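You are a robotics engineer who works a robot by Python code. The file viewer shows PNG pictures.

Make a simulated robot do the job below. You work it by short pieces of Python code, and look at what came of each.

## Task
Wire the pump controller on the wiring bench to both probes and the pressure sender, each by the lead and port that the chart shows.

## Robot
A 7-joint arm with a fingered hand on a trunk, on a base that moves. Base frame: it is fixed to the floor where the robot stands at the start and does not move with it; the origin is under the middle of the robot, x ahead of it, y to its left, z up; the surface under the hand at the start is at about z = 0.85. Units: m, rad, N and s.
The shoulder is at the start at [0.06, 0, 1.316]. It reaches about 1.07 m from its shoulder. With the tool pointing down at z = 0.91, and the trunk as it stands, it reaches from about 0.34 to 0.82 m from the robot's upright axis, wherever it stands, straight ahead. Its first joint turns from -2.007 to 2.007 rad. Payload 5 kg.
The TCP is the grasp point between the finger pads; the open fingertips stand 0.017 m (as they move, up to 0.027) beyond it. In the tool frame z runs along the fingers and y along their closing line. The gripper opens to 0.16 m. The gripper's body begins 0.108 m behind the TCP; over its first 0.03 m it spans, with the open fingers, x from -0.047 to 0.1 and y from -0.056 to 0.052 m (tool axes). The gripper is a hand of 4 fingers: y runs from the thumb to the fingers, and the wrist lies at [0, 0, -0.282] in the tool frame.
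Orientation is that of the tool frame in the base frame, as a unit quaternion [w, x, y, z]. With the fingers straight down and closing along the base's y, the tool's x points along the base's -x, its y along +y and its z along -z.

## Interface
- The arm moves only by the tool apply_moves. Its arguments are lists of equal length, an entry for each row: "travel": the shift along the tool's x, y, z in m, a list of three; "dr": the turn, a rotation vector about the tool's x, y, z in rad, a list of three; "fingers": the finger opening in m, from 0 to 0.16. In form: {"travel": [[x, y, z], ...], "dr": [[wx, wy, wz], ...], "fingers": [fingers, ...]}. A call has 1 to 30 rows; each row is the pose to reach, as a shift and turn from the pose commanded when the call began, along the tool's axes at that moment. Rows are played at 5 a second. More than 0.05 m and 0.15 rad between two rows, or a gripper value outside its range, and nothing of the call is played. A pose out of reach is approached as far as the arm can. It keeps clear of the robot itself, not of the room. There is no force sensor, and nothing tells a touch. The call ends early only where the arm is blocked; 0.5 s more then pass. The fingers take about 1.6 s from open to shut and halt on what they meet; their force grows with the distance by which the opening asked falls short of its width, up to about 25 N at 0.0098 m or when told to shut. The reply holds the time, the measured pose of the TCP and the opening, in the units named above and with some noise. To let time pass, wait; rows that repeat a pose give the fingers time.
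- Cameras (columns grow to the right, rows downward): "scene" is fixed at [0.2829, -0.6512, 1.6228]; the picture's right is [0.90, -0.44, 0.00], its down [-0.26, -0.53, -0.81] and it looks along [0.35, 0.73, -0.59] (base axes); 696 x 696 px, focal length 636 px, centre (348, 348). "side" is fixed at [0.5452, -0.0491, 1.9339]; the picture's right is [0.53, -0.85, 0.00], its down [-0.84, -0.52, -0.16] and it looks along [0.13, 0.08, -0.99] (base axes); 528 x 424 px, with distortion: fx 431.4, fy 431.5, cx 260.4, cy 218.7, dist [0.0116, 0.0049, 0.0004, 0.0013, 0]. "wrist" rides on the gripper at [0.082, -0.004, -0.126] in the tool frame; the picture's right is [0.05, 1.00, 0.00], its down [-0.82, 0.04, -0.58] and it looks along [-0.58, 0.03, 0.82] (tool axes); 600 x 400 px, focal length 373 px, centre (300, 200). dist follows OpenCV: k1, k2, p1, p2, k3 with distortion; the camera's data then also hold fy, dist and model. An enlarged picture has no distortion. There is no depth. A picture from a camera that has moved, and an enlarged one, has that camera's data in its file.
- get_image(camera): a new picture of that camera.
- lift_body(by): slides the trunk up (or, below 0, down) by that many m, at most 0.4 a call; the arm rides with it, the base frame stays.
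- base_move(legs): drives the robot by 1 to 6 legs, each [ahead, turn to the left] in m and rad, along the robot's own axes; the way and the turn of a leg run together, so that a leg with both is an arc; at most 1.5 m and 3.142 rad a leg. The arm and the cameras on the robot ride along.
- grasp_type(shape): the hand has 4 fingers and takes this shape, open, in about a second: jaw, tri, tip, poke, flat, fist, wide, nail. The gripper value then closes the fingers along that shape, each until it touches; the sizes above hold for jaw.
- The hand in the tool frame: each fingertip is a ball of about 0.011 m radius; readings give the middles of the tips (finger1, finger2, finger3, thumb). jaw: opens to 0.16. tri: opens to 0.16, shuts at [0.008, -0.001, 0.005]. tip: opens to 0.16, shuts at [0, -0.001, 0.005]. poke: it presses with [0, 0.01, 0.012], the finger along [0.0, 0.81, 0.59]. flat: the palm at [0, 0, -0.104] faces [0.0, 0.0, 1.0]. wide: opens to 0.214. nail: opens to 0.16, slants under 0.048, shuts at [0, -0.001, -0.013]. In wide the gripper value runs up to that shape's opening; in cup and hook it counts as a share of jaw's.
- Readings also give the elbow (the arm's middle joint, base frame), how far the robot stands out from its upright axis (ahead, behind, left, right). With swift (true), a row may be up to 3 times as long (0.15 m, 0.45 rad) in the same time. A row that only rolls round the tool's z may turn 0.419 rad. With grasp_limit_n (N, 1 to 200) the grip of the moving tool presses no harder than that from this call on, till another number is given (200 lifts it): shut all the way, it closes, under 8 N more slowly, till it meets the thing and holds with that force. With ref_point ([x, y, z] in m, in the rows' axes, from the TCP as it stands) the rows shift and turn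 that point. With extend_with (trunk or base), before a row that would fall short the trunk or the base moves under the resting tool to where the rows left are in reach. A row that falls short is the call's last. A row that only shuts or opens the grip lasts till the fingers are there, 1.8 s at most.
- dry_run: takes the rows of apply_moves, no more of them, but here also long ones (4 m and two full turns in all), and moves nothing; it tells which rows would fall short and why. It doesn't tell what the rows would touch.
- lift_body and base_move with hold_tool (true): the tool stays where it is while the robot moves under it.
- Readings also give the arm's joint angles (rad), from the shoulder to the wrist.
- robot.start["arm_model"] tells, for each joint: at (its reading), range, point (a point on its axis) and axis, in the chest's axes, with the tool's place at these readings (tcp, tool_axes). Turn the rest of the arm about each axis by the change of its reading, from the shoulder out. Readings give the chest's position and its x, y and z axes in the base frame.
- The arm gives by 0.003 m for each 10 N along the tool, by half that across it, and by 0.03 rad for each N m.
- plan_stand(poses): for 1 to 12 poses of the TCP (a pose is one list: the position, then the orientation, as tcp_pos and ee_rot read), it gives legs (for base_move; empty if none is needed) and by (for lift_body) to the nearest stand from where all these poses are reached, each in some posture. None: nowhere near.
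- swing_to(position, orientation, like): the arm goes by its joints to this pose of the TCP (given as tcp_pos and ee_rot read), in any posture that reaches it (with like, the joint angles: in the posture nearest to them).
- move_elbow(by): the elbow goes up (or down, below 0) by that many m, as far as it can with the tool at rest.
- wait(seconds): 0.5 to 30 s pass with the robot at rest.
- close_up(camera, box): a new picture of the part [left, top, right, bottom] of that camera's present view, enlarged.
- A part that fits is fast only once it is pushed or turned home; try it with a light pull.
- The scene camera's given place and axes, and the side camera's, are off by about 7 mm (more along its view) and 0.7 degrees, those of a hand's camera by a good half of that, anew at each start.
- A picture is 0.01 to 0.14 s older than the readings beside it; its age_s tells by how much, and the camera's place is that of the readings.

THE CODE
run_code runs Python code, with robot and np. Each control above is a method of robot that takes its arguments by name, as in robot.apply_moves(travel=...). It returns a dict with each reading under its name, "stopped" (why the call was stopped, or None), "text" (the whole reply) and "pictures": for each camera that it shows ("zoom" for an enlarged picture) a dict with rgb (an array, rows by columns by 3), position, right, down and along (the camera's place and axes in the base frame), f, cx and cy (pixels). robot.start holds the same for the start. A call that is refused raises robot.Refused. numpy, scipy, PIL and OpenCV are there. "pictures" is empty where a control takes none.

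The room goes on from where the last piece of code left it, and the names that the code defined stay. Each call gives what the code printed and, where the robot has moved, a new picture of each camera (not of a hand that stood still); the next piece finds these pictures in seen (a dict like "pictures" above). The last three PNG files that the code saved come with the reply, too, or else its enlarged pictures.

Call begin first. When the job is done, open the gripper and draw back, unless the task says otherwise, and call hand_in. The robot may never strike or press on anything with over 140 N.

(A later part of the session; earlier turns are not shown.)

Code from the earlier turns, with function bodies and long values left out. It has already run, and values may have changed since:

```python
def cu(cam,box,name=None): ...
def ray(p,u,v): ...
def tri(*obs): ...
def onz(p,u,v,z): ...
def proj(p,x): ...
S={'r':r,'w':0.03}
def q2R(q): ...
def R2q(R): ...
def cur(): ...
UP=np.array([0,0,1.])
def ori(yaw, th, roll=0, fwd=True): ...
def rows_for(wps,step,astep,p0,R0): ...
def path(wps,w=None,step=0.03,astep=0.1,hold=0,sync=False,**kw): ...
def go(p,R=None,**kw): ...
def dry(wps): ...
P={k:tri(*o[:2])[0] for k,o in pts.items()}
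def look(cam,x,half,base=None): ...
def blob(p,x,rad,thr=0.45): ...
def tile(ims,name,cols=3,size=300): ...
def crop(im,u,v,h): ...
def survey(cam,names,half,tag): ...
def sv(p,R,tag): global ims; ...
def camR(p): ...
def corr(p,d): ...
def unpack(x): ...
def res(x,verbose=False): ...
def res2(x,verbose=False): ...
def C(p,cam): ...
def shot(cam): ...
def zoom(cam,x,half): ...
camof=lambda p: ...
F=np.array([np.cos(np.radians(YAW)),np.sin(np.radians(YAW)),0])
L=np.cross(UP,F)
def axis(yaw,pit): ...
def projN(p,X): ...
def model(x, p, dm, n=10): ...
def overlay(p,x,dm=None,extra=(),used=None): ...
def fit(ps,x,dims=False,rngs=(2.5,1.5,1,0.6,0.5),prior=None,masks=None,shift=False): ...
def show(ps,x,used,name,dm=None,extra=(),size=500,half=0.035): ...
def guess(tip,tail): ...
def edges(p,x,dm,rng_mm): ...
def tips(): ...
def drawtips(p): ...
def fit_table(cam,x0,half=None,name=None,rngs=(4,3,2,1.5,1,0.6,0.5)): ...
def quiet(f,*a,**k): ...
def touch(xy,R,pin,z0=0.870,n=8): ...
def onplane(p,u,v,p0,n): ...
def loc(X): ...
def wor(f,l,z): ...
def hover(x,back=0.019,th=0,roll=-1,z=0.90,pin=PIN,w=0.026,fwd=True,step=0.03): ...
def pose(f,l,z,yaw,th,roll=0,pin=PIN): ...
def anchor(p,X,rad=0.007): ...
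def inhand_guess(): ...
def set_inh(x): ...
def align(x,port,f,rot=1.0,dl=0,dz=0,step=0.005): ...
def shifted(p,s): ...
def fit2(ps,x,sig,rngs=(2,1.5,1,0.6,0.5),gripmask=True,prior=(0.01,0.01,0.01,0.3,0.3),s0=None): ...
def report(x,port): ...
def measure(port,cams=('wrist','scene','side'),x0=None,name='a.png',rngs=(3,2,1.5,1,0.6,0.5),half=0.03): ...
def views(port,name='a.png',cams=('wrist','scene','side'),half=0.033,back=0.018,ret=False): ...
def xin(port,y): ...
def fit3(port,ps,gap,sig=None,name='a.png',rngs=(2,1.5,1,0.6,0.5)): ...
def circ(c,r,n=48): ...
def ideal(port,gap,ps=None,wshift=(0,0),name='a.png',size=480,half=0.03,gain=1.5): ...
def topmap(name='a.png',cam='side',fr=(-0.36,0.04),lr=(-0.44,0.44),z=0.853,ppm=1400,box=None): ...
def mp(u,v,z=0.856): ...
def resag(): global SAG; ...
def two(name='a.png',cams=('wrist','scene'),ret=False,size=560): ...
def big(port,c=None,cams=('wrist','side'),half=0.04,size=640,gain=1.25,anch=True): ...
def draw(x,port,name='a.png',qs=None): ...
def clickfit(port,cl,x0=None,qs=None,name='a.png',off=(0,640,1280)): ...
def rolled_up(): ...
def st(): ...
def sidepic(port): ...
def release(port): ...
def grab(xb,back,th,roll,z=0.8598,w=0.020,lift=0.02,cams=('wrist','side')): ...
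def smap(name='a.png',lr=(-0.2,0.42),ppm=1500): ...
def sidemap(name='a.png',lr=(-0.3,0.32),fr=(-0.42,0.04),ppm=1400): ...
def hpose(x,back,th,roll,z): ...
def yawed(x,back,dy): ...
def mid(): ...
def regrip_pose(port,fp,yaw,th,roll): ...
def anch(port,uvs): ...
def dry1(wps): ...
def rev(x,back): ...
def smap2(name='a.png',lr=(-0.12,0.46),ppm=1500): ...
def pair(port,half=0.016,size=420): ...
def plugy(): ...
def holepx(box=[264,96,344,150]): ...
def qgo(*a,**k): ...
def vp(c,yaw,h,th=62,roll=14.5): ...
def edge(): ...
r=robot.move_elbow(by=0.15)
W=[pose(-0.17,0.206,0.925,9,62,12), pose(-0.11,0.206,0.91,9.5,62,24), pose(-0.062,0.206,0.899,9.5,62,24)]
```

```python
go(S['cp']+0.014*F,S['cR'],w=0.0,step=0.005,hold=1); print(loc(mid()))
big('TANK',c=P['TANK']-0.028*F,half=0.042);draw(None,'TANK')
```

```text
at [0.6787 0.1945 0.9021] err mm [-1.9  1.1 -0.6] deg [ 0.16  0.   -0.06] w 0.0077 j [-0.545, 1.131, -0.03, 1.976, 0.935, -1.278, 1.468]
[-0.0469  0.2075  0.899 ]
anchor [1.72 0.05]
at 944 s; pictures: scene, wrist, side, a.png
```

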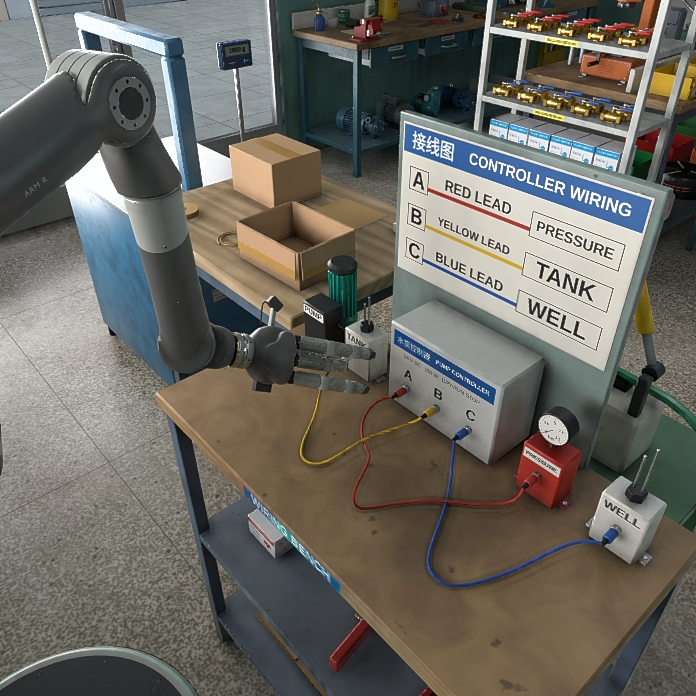

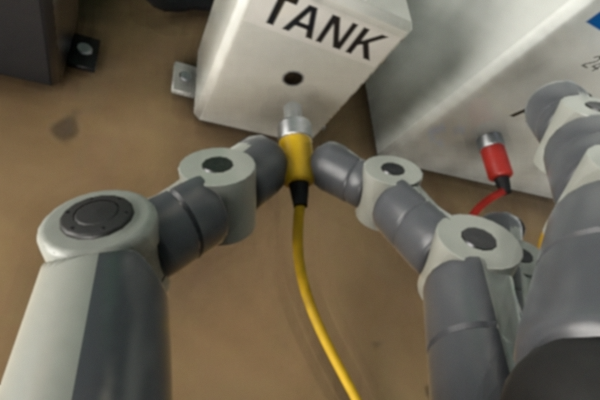

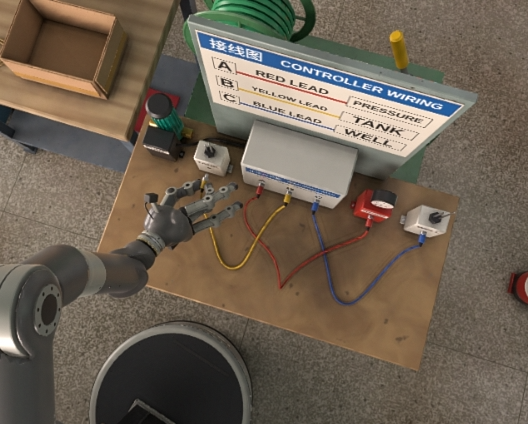

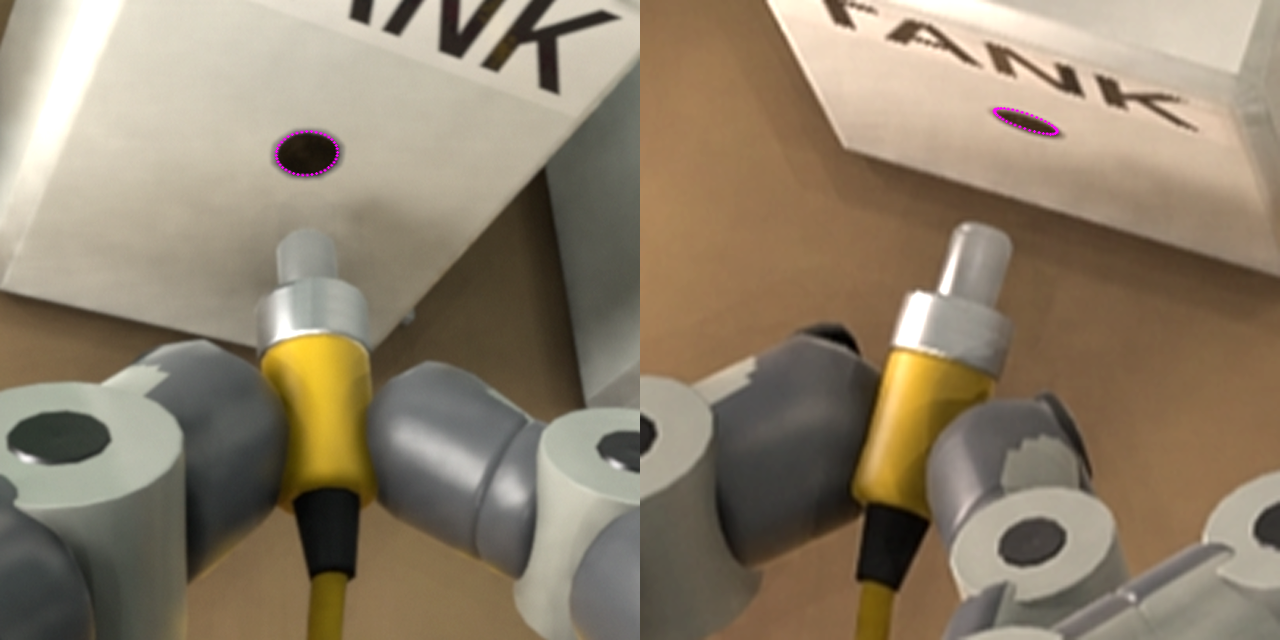

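```python
x=clickfit('TANK',[[(306,229),(312,279),(315,334),(327,489),(333,580)],[(985,225),(960,297),(945,356),(896,507),(877,586)]],x0=np.r_[mid()+0.02*F,np.radians(15),0])
print(loc(x[:3]),loc(P['TANK']),np.degrees(x[3:]),'pinch-rel',loc(mid())-loc(x[:3]))
```

```text
res mm [-0.1 -0.5 -0.3  0.1 -0.1 -0.1  0.  -0.1  0.3  0.8  0.3 -0.4  0.3  0.4
 -0.1  0.2  0.2 -0.1 -0.5 -0.3]
tip f,l,z mm [-14.64   0.82  -0.57] yaw 0.8 pitch 0.6
[-0.0265  0.207   0.898 ] [0.0002 0.2063 0.8987] [15.8189  0.5828] pinch-rel [-0.0204  0.0005  0.0009]
at 944 s; pictures: a.png
```

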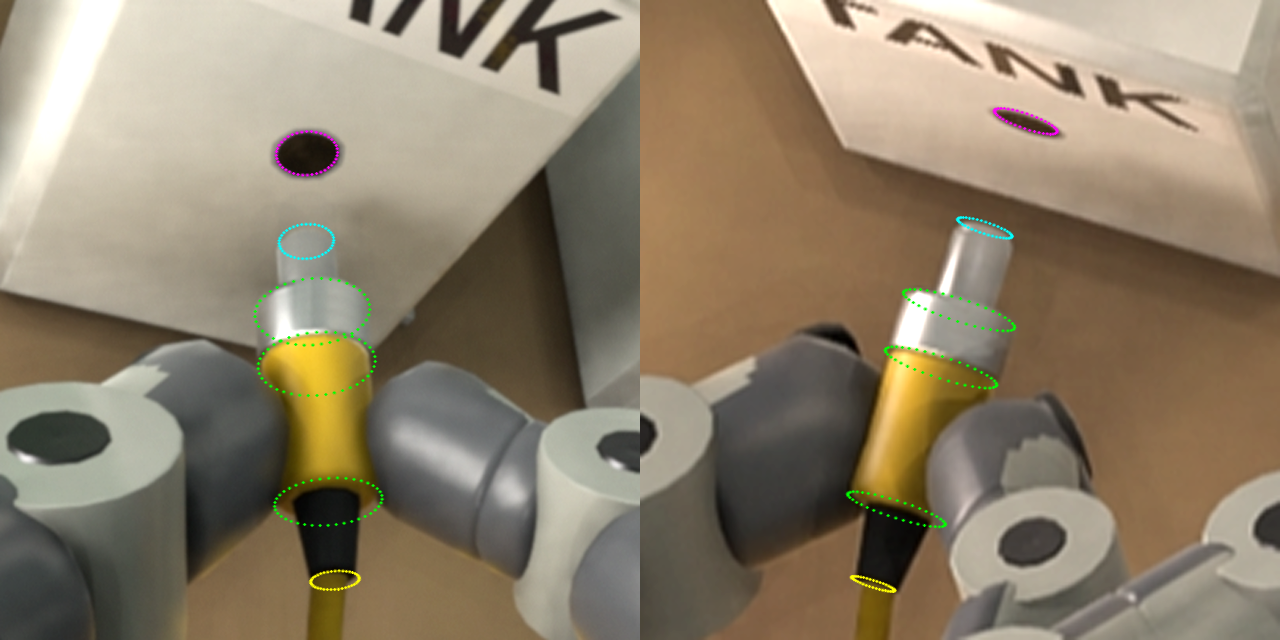

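```python
path([(S['cp'],S['cR'])],w=0.0,hold=3,grasp_limit_n=16)
align(x,'TANK',-0.004,step=0.002)
print([loc(t) for t in tips()])
big('TANK',c=P['TANK']-0.022*F,half=0.038);draw(None,'TANK')
```

```text
at [0.6786 0.1946 0.9022] err mm [-2.   1.2 -0.5] deg [ 0.16  0.   -0.06] w 0.0081 j [-0.545, 1.131, -0.03, 1.976, 0.934, -1.278, 1.468]
at [0.691  0.197  0.9028] err mm [-0.   1.2 -0.9] deg [ 0.09 -0.    0.25] w 0.0081 j [-0.541, 1.129, -0.031, 1.943, 0.934, -1.227, 1.422]
[array([-0.0276,  0.1286,  0.9627]), array([-0.0345,  0.1924,  0.9054]), array([-0.0594,  0.1101,  0.9147]), array([-0.0352,  0.2202,  0.8945])]
anchor [ 0.16 -0.02]
at 947 s; pictures: scene, wrist, side, a.png
```

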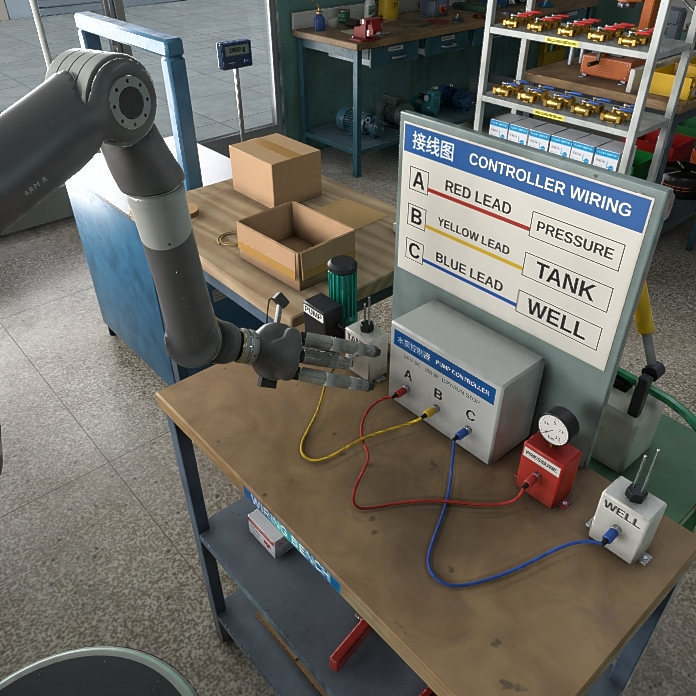

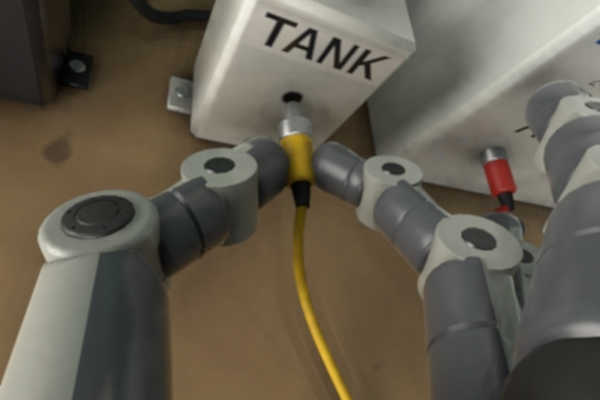

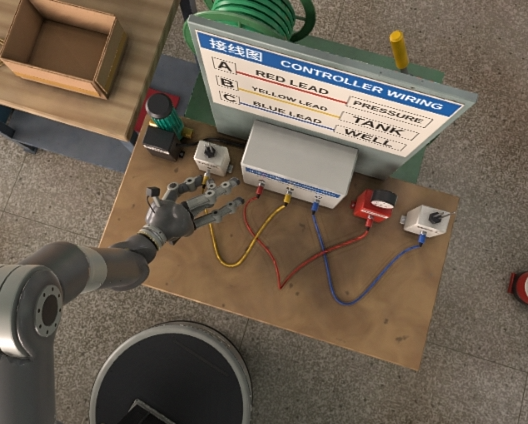

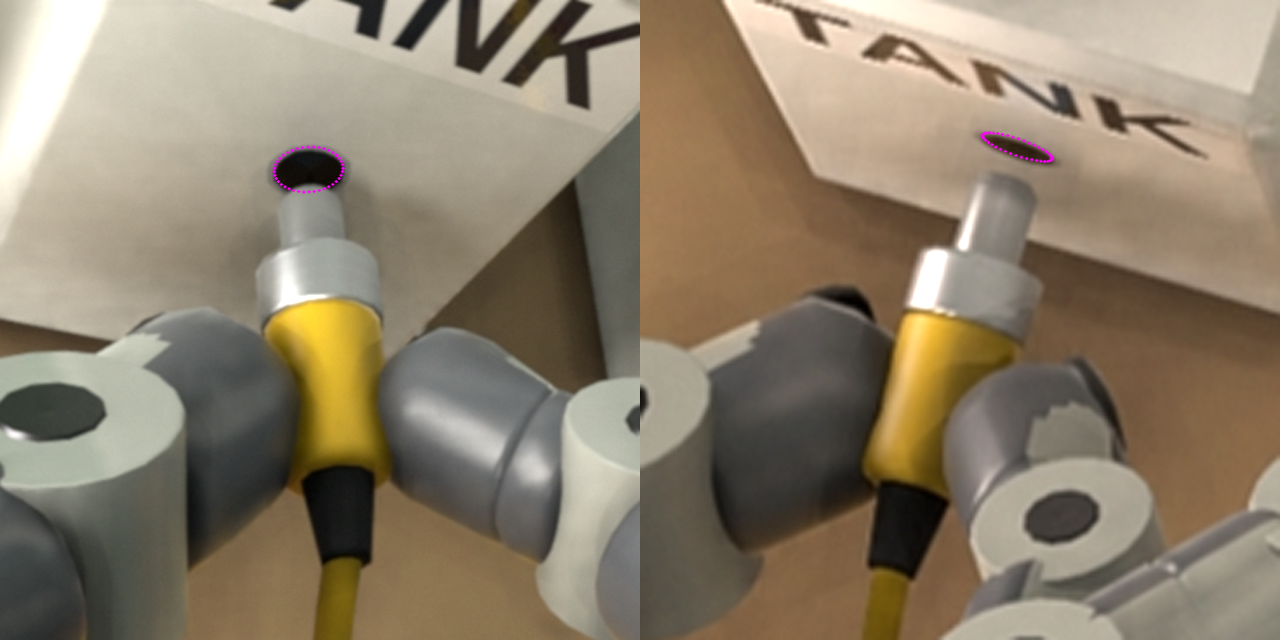

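```python
x=clickfit('TANK',[[(310,183),(316,238),(322,299),(339,466),(346,567)],[(1006,176),(982,255),(968,318),(914,487),(890,574)]],x0=np.r_[mid()+0.02*F,np.radians(15),0])
print(loc(x[:3]),loc(P['TANK']),np.degrees(x[3:]),'pinch-rel',loc(mid())-loc(x[:3]))
```

```text
res mm [-0.2 -0.5 -0.2  0.2 -0.1 -0.1 -0.   0.1  0.4  0.7  0.5 -0.5  0.3  0.2
 -0.4  0.3  0.  -0.3 -0.3 -0.2]
tip f,l,z mm [-3.47 -0.09 -0.29] yaw 1.4 pitch -0.4
[-0.0153  0.206   0.8985] [0.0002 0.2063 0.8987] [16.3522 -0.3679] pinch-rel [-0.0196  0.0003  0.0014]
at 947 s; pictures: a.png
```

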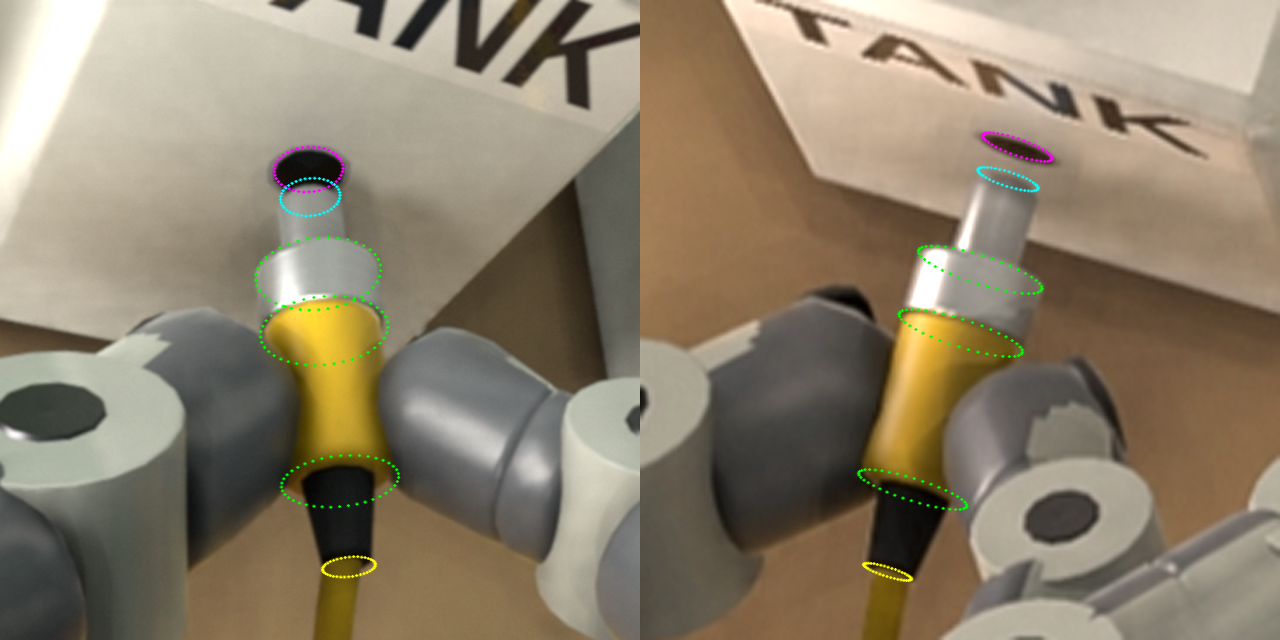

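```python
go(S['cp']+0.007*F+0.0002*UP,S['cR'],w=0.0,step=0.001,hold=2); print(loc(mid()))
big('TANK',anch=False,c=P['TANK']-0.016*F,half=0.032);draw(None,'TANK')
```

```text
at [0.6976 0.1997 0.9038] err mm [-0.2  2.1 -0.1] deg [ 0.09 -0.    0.25] w 0.0082 j [-0.538, 1.129, -0.033, 1.927, 0.93, -1.21, 1.407]
[-0.0278  0.2072  0.9009]
at 949 s; pictures: scene, wrist, side, a.png
```

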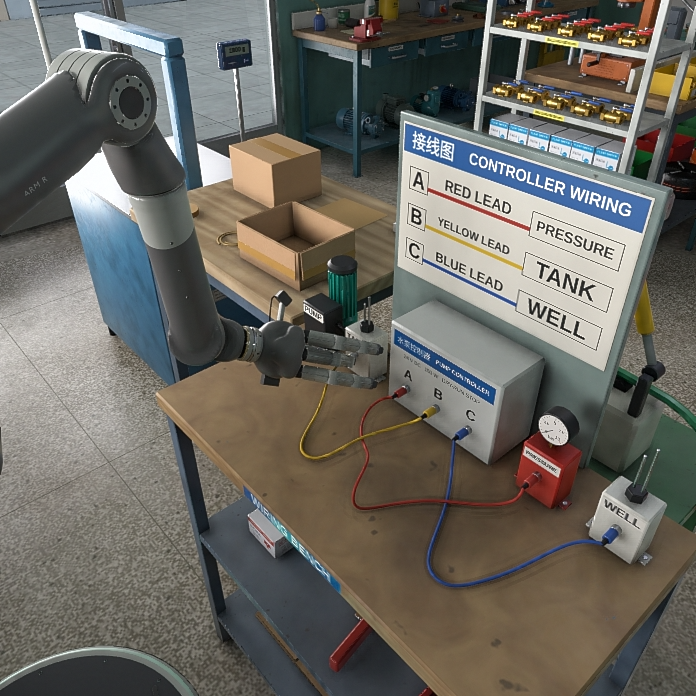

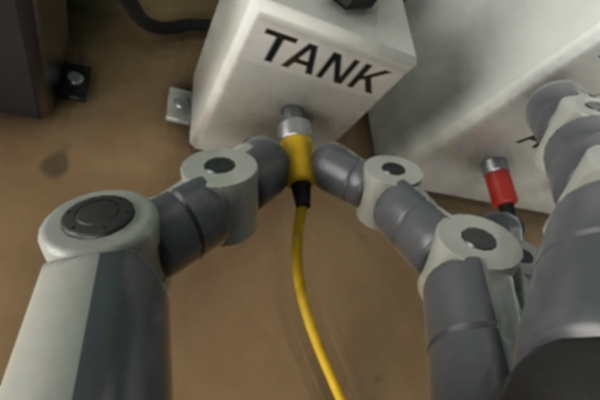

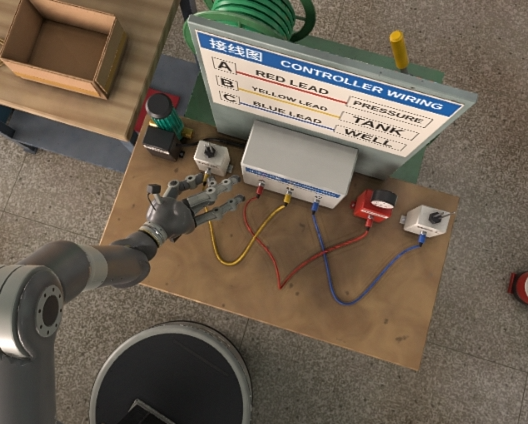

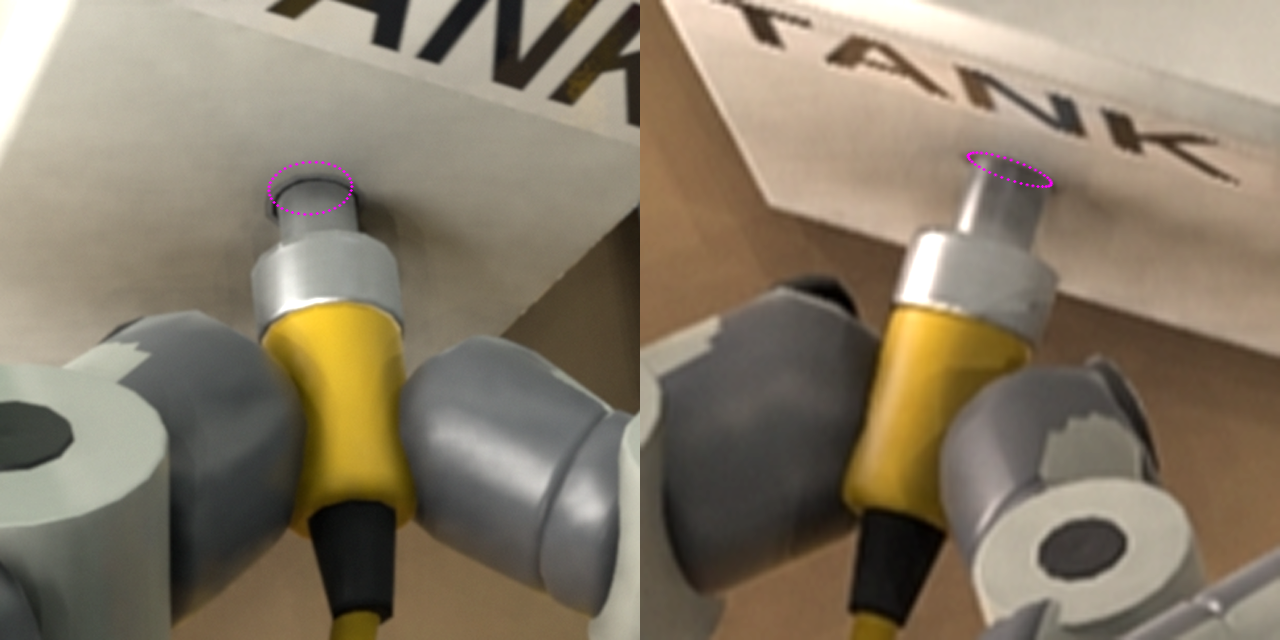

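```python
from scipy.spatial.transform import Rotation as Rot
go(S['cp']+0.003*F,S['cR'],w=0.0,step=0.001,hold=1); print(loc(mid()))
cR=S['cR']; Rm=cR.as_matrix() if hasattr(cR,'as_matrix') else cR
dR=Rot.from_rotvec(-np.radians(8)*F)
piv=P['TANK']+np.array([0.0008,-0.0015,0.0005])
newp=piv+dR.apply(S['cp']-piv)
newR=dR*cR if hasattr(cR,'as_matrix') else dR.as_matrix()@cR
go(newp,newR,w=0.0,step=0.001,astep=0.025,hold=1); print(loc(mid()),[loc(t) for t in tips()])
big('TANK',anch=False,c=P['TANK']-0.016*F,half=0.032);draw(None,'TANK')
```

```text
at [0.6991 0.1986 0.9024] err mm [-1.6  0.2 -1.5] deg [-0.02  0.07  0.18] w 0.0082 j [-0.538, 1.131, -0.033, 1.922, 0.927, -1.204, 1.403]
[-0.027   0.2058  0.8997]
at [0.7002 0.2002 0.9023] err mm [-0.3  1.2 -1.4] deg [0.31 0.03 0.04] w 0.0082 j [-0.602, 1.166, -0.063, 1.883, 1.052, -1.241, 1.286]
[-0.0255  0.2067  0.8998] [array([-0.0182,  0.1381,  0.9723]), array([-0.0256,  0.1937,  0.9072]), array([-0.05  ,  0.1134,  0.9271]), array([-0.0255,  0.2196,  0.8923])]
at 951 s; pictures: scene, wrist, side, a.png
```

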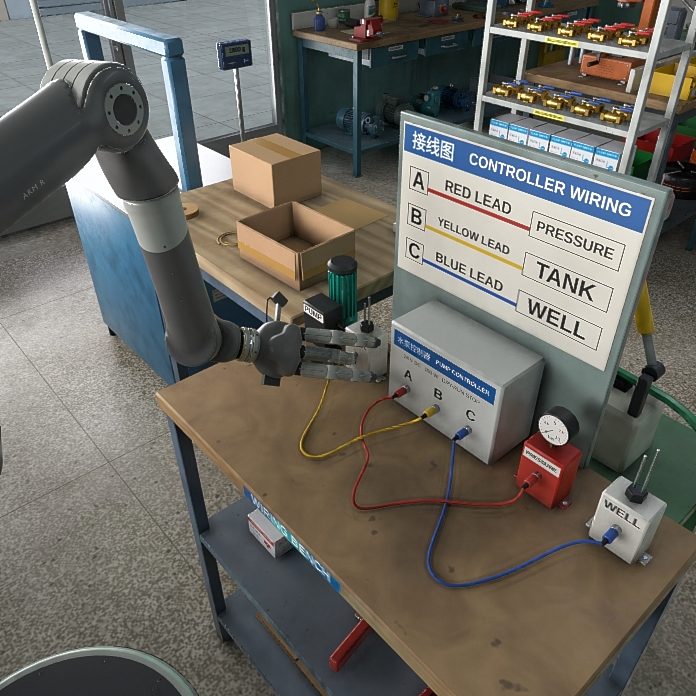

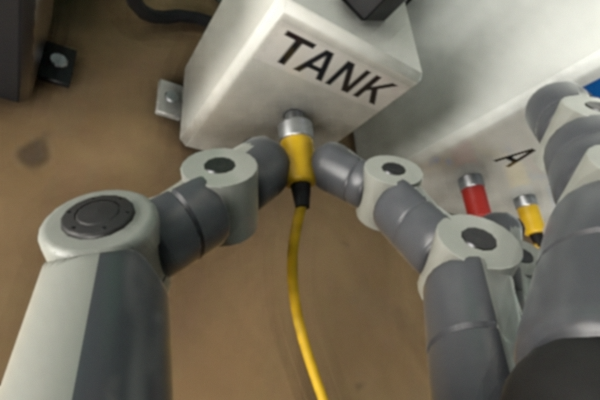

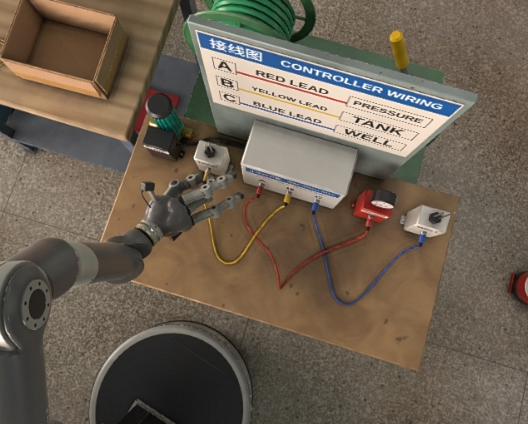

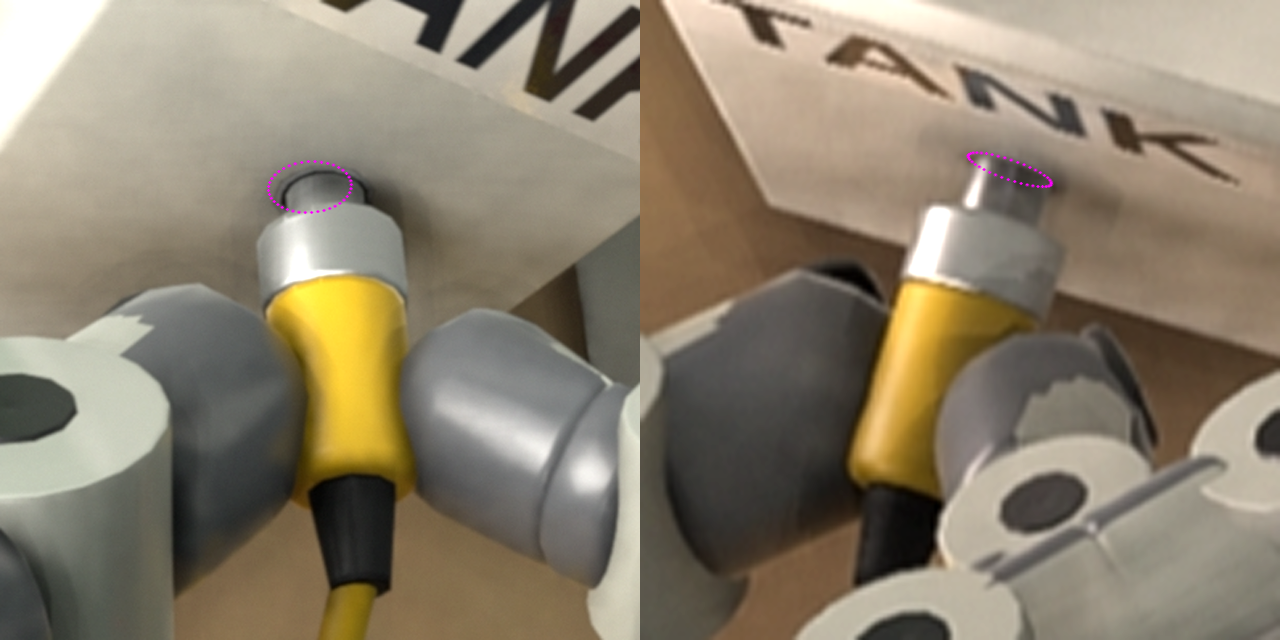

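```python
path([(S['cp'],S['cR'])],w=0.0,hold=3,grasp_limit_n=25)
go(S['cp']+0.007*F,S['cR'],w=0.0,step=0.0015,hold=1); print(loc(mid()),[loc(t) for t in tips()])
big('TANK',anch=False,c=P['TANK']-0.016*F,half=0.032);draw(None,'TANK')
```

```text
at [0.7003 0.2003 0.9023] err mm [-0.2  1.3 -1.4] deg [0.31 0.03 0.04] w 0.0079 j [-0.602, 1.168, -0.063, 1.881, 1.052, -1.243, 1.286]
at [0.7035 0.2002 0.9043] err mm [-3.8 -0.6  0.6] deg [-0.08 -0.12 -0.17] w 0.0077 j [-0.606, 1.173, -0.063, 1.868, 1.063, -1.236, 1.271]
[-0.0224  0.2053  0.9023] [array([-0.0153,  0.1377,  0.9748]), array([-0.0224,  0.1929,  0.9093]), array([-0.0472,  0.1128,  0.9298]), array([-0.0223,  0.2178,  0.8953])]
at 954 s; pictures: scene, wrist, side, a.png
```

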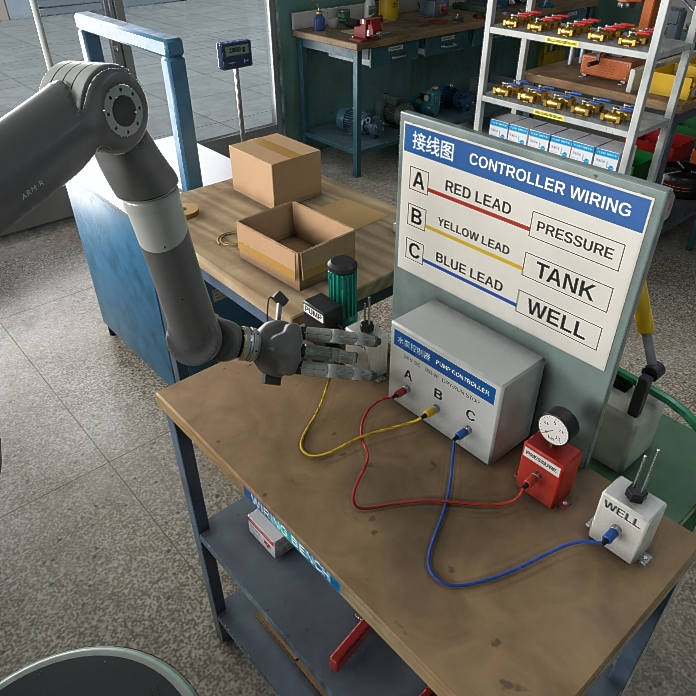

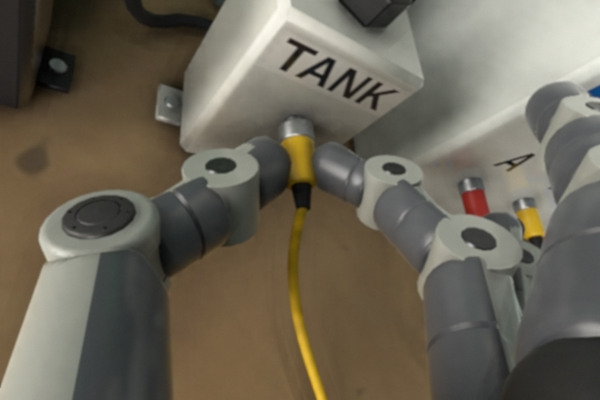

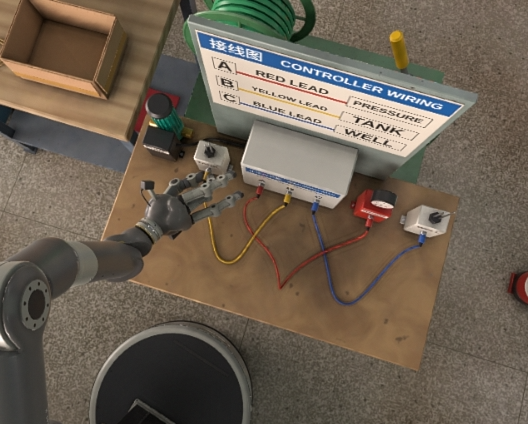

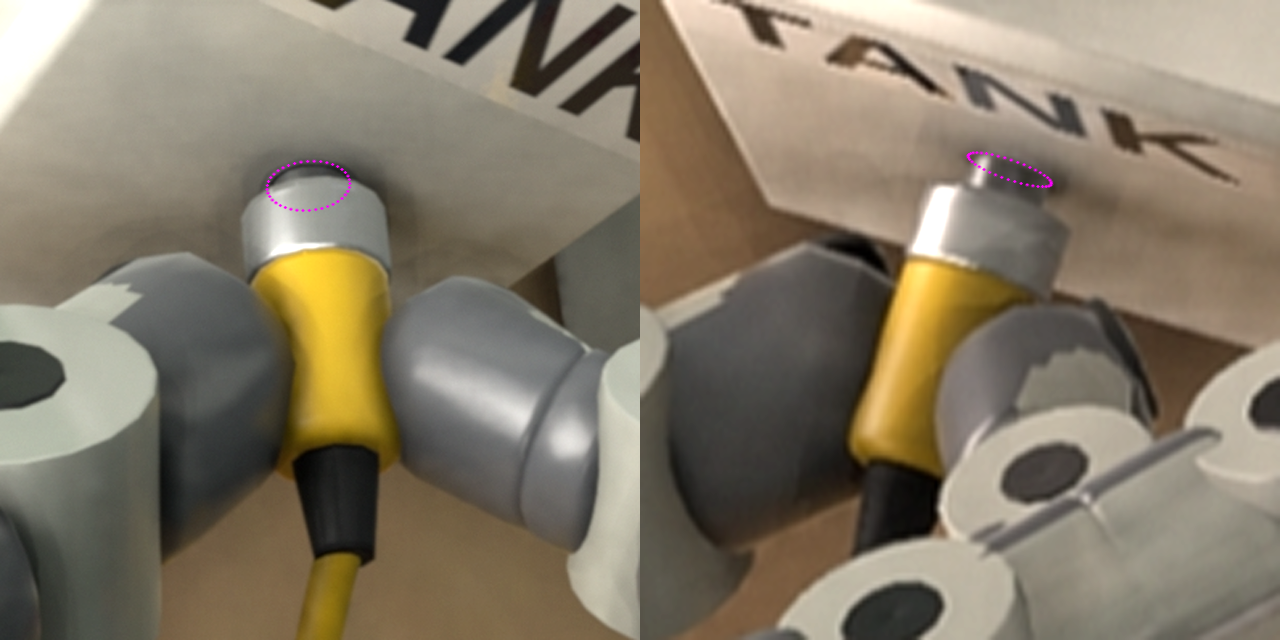

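```python
go(S['cp']+0.003*F-0.001*UP+0.0006*L,S['cR'],w=0.0,step=0.0015,hold=1); print(loc(mid()))
big('TANK',anch=False,c=P['TANK']-0.016*F,half=0.032);draw(None,'TANK',name='a.png')
go(S['cp']+0.002*F-0.0004*UP,S['cR'],w=0.0,step=0.001,hold=1); print(loc(mid()),[loc(t) for t in tips()])
big('TANK',anch=False,c=P['TANK']-0.016*F,half=0.032);draw(None,'TANK',name='b.png')
```

```text
at [0.7064 0.2021 0.9023] err mm [-3.6 -0.1 -0.4] deg [-0.08 -0.12 -0.17] w 0.0078 j [-0.604, 1.175, -0.065, 1.859, 1.061, -1.232, 1.265]
[-0.0191  0.2064  0.9003]
at [0.7058 0.2026 0.9015] err mm [-6.2 -0.1 -0.8] deg [-0.06 -0.21 -0.15] w 0.0081 j [-0.602, 1.176, -0.065, 1.854, 1.059, -1.229, 1.264]
[-0.0195  0.207   0.8995] [array([-0.0125,  0.1394,  0.972 ]), array([-0.0196,  0.1946,  0.9065]), array([-0.0444,  0.1145,  0.927 ]), array([-0.0195,  0.2195,  0.8925])]
at 955 s; pictures: scene, wrist, side, a.png, b.png
```

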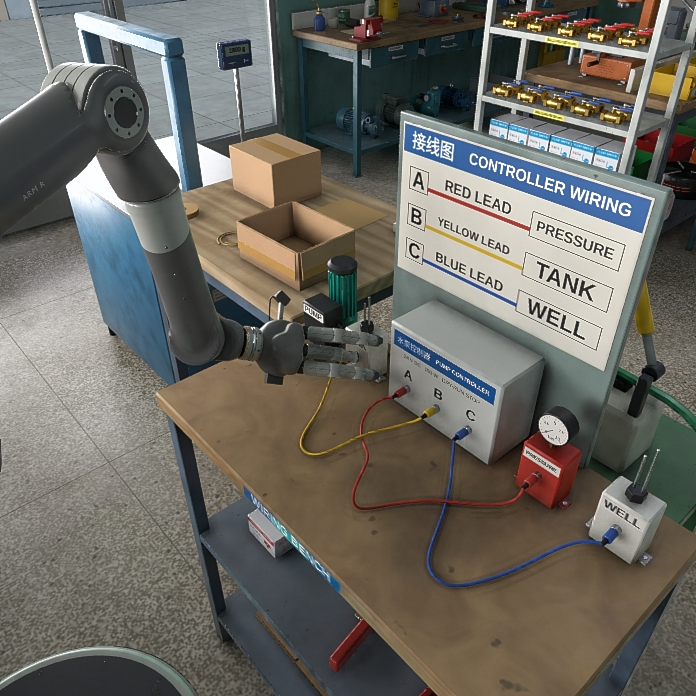

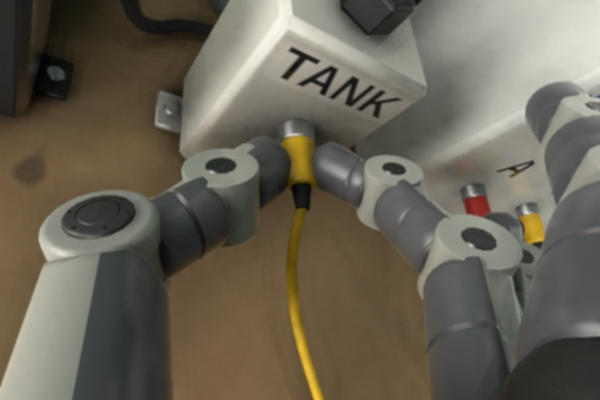

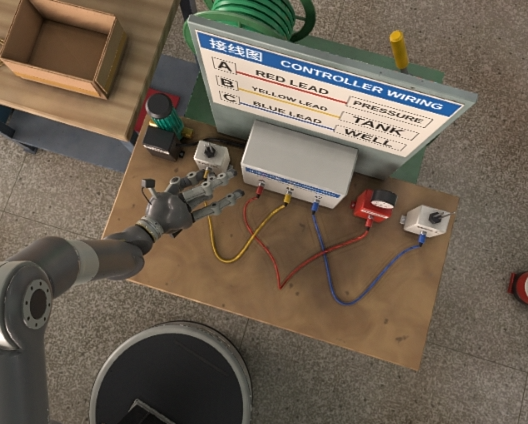

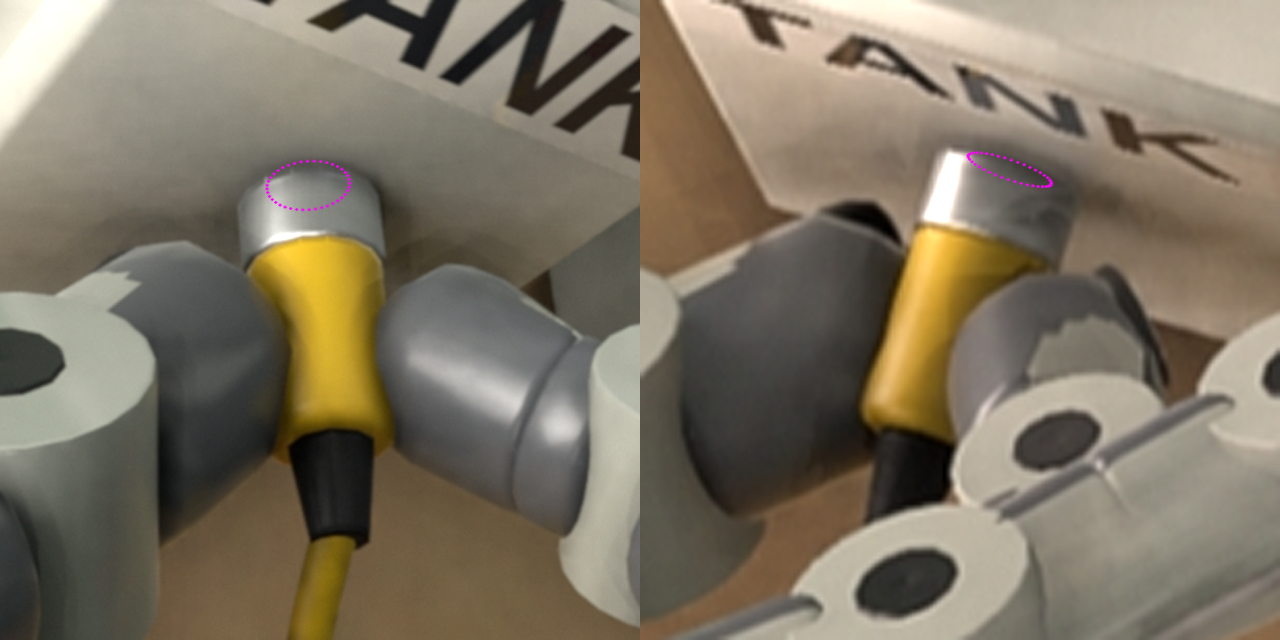

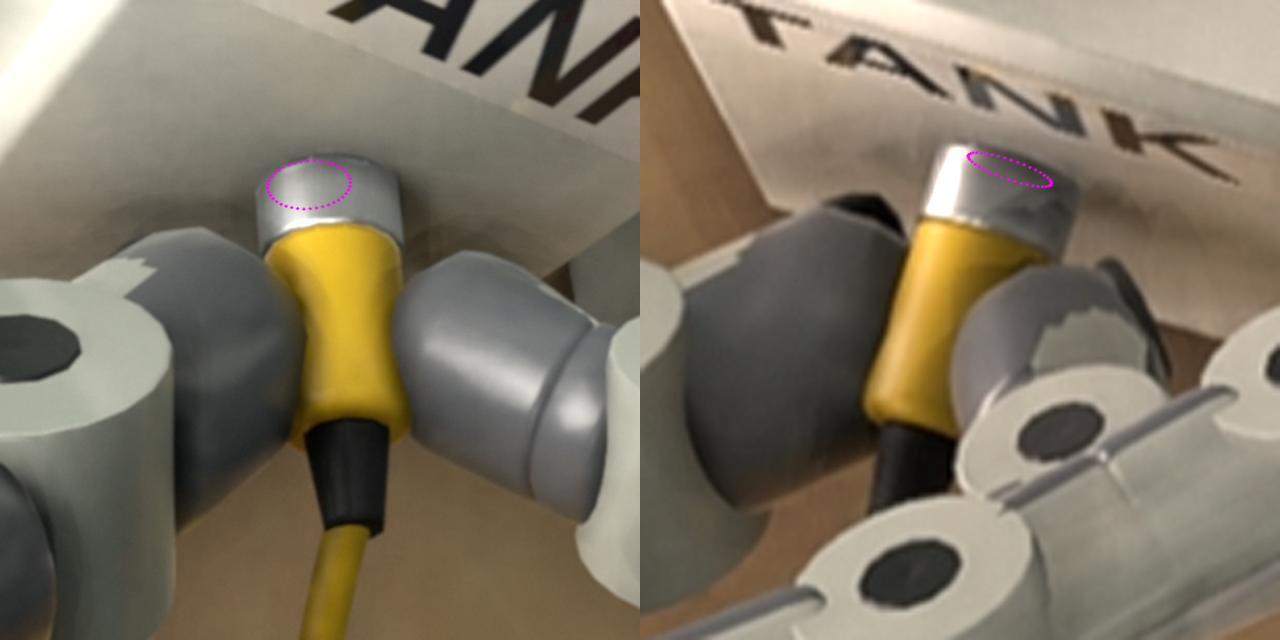

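```python
go(S['cp']+0.0022*F,S['cR'],w=0.0,step=0.001,hold=1); print(loc(mid()))
big('TANK',anch=False,c=P['TANK']-0.016*F,half=0.032);draw(None,'TANK',name='a.png')
go(S['cp']-0.0075*F+0.0008*UP,S['cR'],w=0.0,step=0.002,hold=1); print(loc(mid()))
go(S['cp']-0.002*F,S['cR'],w=0.0,step=0.001,hold=1); print(loc(mid()))
big('TANK',anch=False,c=P['TANK']-0.016*F,half=0.032);draw(None,'TANK',name='b.png')
```

```text
at [0.7061 0.2027 0.9015] err mm [-8.  -0.6 -0.8] deg [-0.06 -0.06 -0.19] w 0.0085 j [-0.602, 1.176, -0.065, 1.852, 1.059, -1.225, 1.26]
[-0.0192  0.2071  0.8995]
at [0.7054 0.2025 0.9018] err mm [-1.4  1.2 -1.3] deg [-0.15 -0.24 -0.21] w 0.0083 j [-0.604, 1.175, -0.065, 1.861, 1.061, -1.236, 1.271]
[-0.02    0.207   0.8998]
at [0.7065 0.2028 0.9028] err mm [ 1.6  2.  -0.3] deg [-0.02 -0.32  0.05] w 0.0082 j [-0.604, 1.175, -0.065, 1.862, 1.059, -1.237, 1.272]
[-0.0188  0.2071  0.9008]
at 958 s; pictures: scene, wrist, side, a.png, b.png
```

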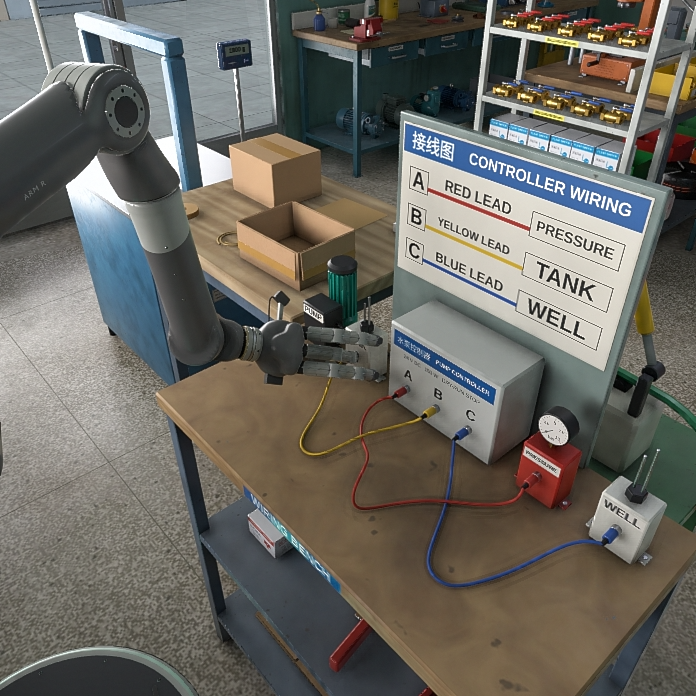

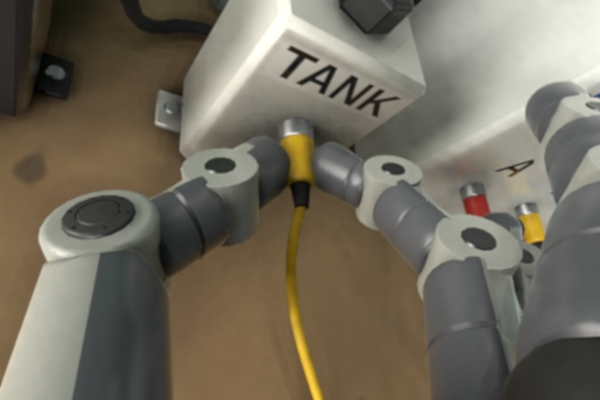

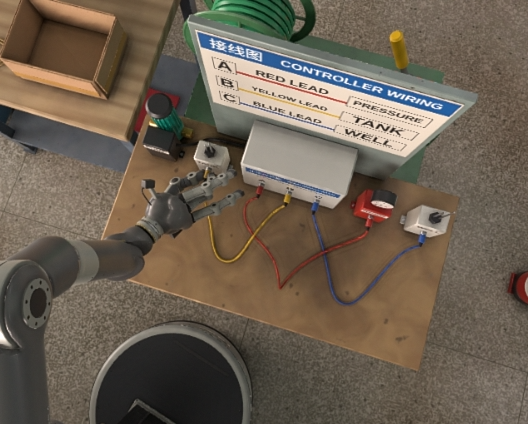

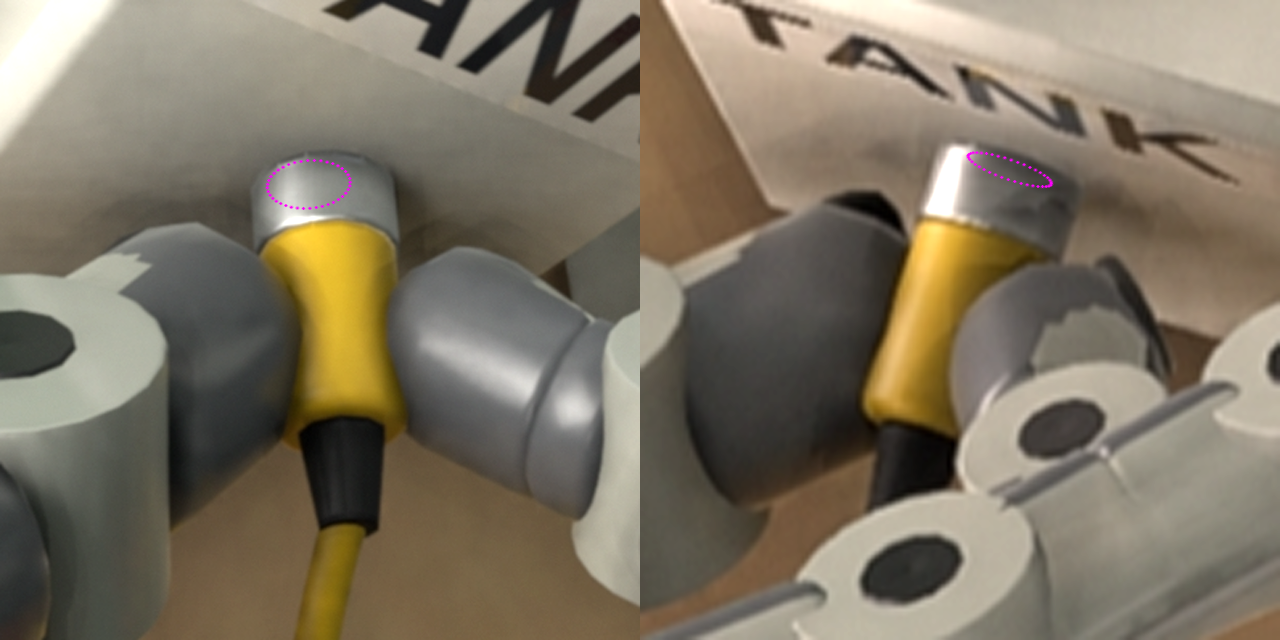

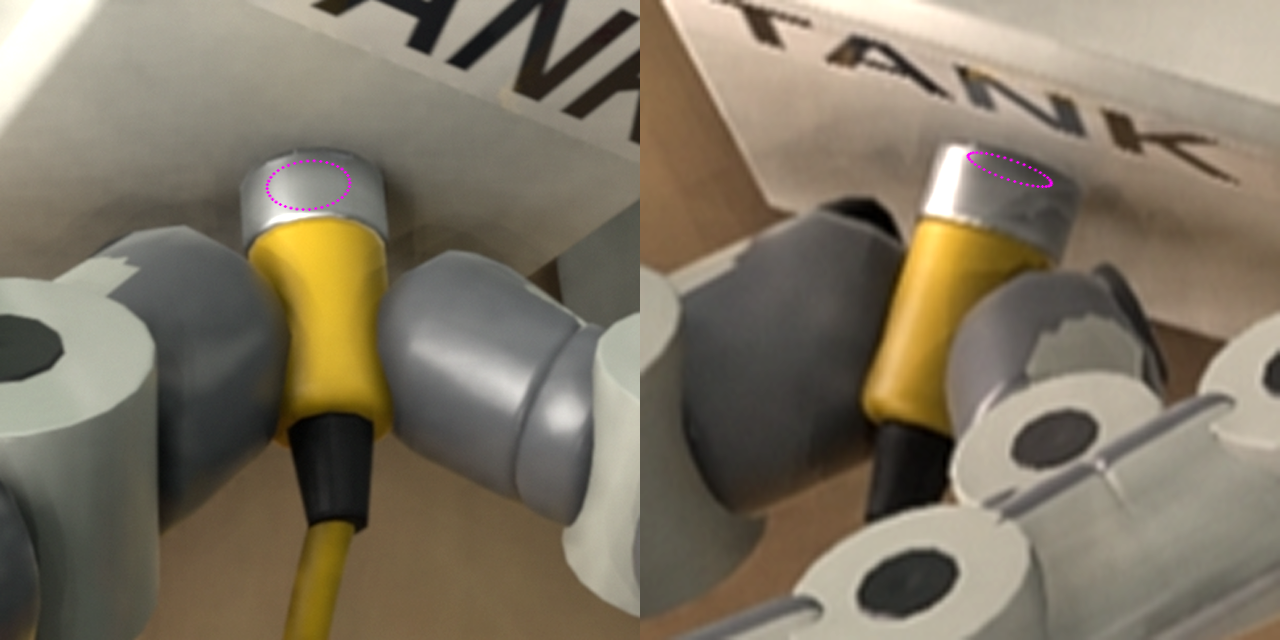

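```python
go(S['cp']+0.0018*F,S['cR'],w=0.0,step=0.001,hold=1)
path([(S['cp'],S['cR'])],w=0.026,hold=3); print([loc(t) for t in tips()])
u=rolled_up(); print(u)
path([(S['cp']+0.012*u-0.006*F,S['cR']),(S['cp']+0.03*u-0.025*F,S['cR'])],w=0.026,step=0.005)
path([pose(-0.11,0.21,0.97,12,60,22)],w=0.026,step=0.02)
ps=views('TANK',ret=True); ideal('TANK',0.0,name='b.png')
```

```text
at [0.7067 0.2027 0.9027] err mm [ 0.1  1.4 -0.4] deg [-0.06 -0.21 -0.15] w 0.0082 j [-0.604, 1.175, -0.065, 1.861, 1.058, -1.234, 1.271]
at [0.7062 0.2022 0.902 ] err mm [-0.4  0.9 -1.1] deg [-0.02 -0.32  0.05] w 0.0257 j [-0.602, 1.175, -0.066, 1.859, 1.056, -1.234, 1.271]
[array([-0.033 ,  0.1205,  0.9969]), array([-0.0206,  0.1853,  0.9128]), array([-0.0627,  0.0953,  0.9523]), array([-0.0171,  0.2284,  0.8864])]
[-0.1378  0.5144  0.8464]
at [0.6787 0.2116 0.927 ] err mm [ 0.3  1.3 -1.5] deg [-0.06 -0.21 -0.15] w 0.0257 j [-0.642, 1.1, -0.052, 1.96, 1.107, -1.271, 1.286]
at [0.6199 0.1823 0.9731] err mm [ 0.1  1.3 -0.8] deg [ 0.1   0.05 -0.18] w 0.0257 j [-0.555, 0.894, -0.021, 2.262, 0.895, -1.286, 1.518]
at 965 s; pictures: scene, wrist, side, b.png
```

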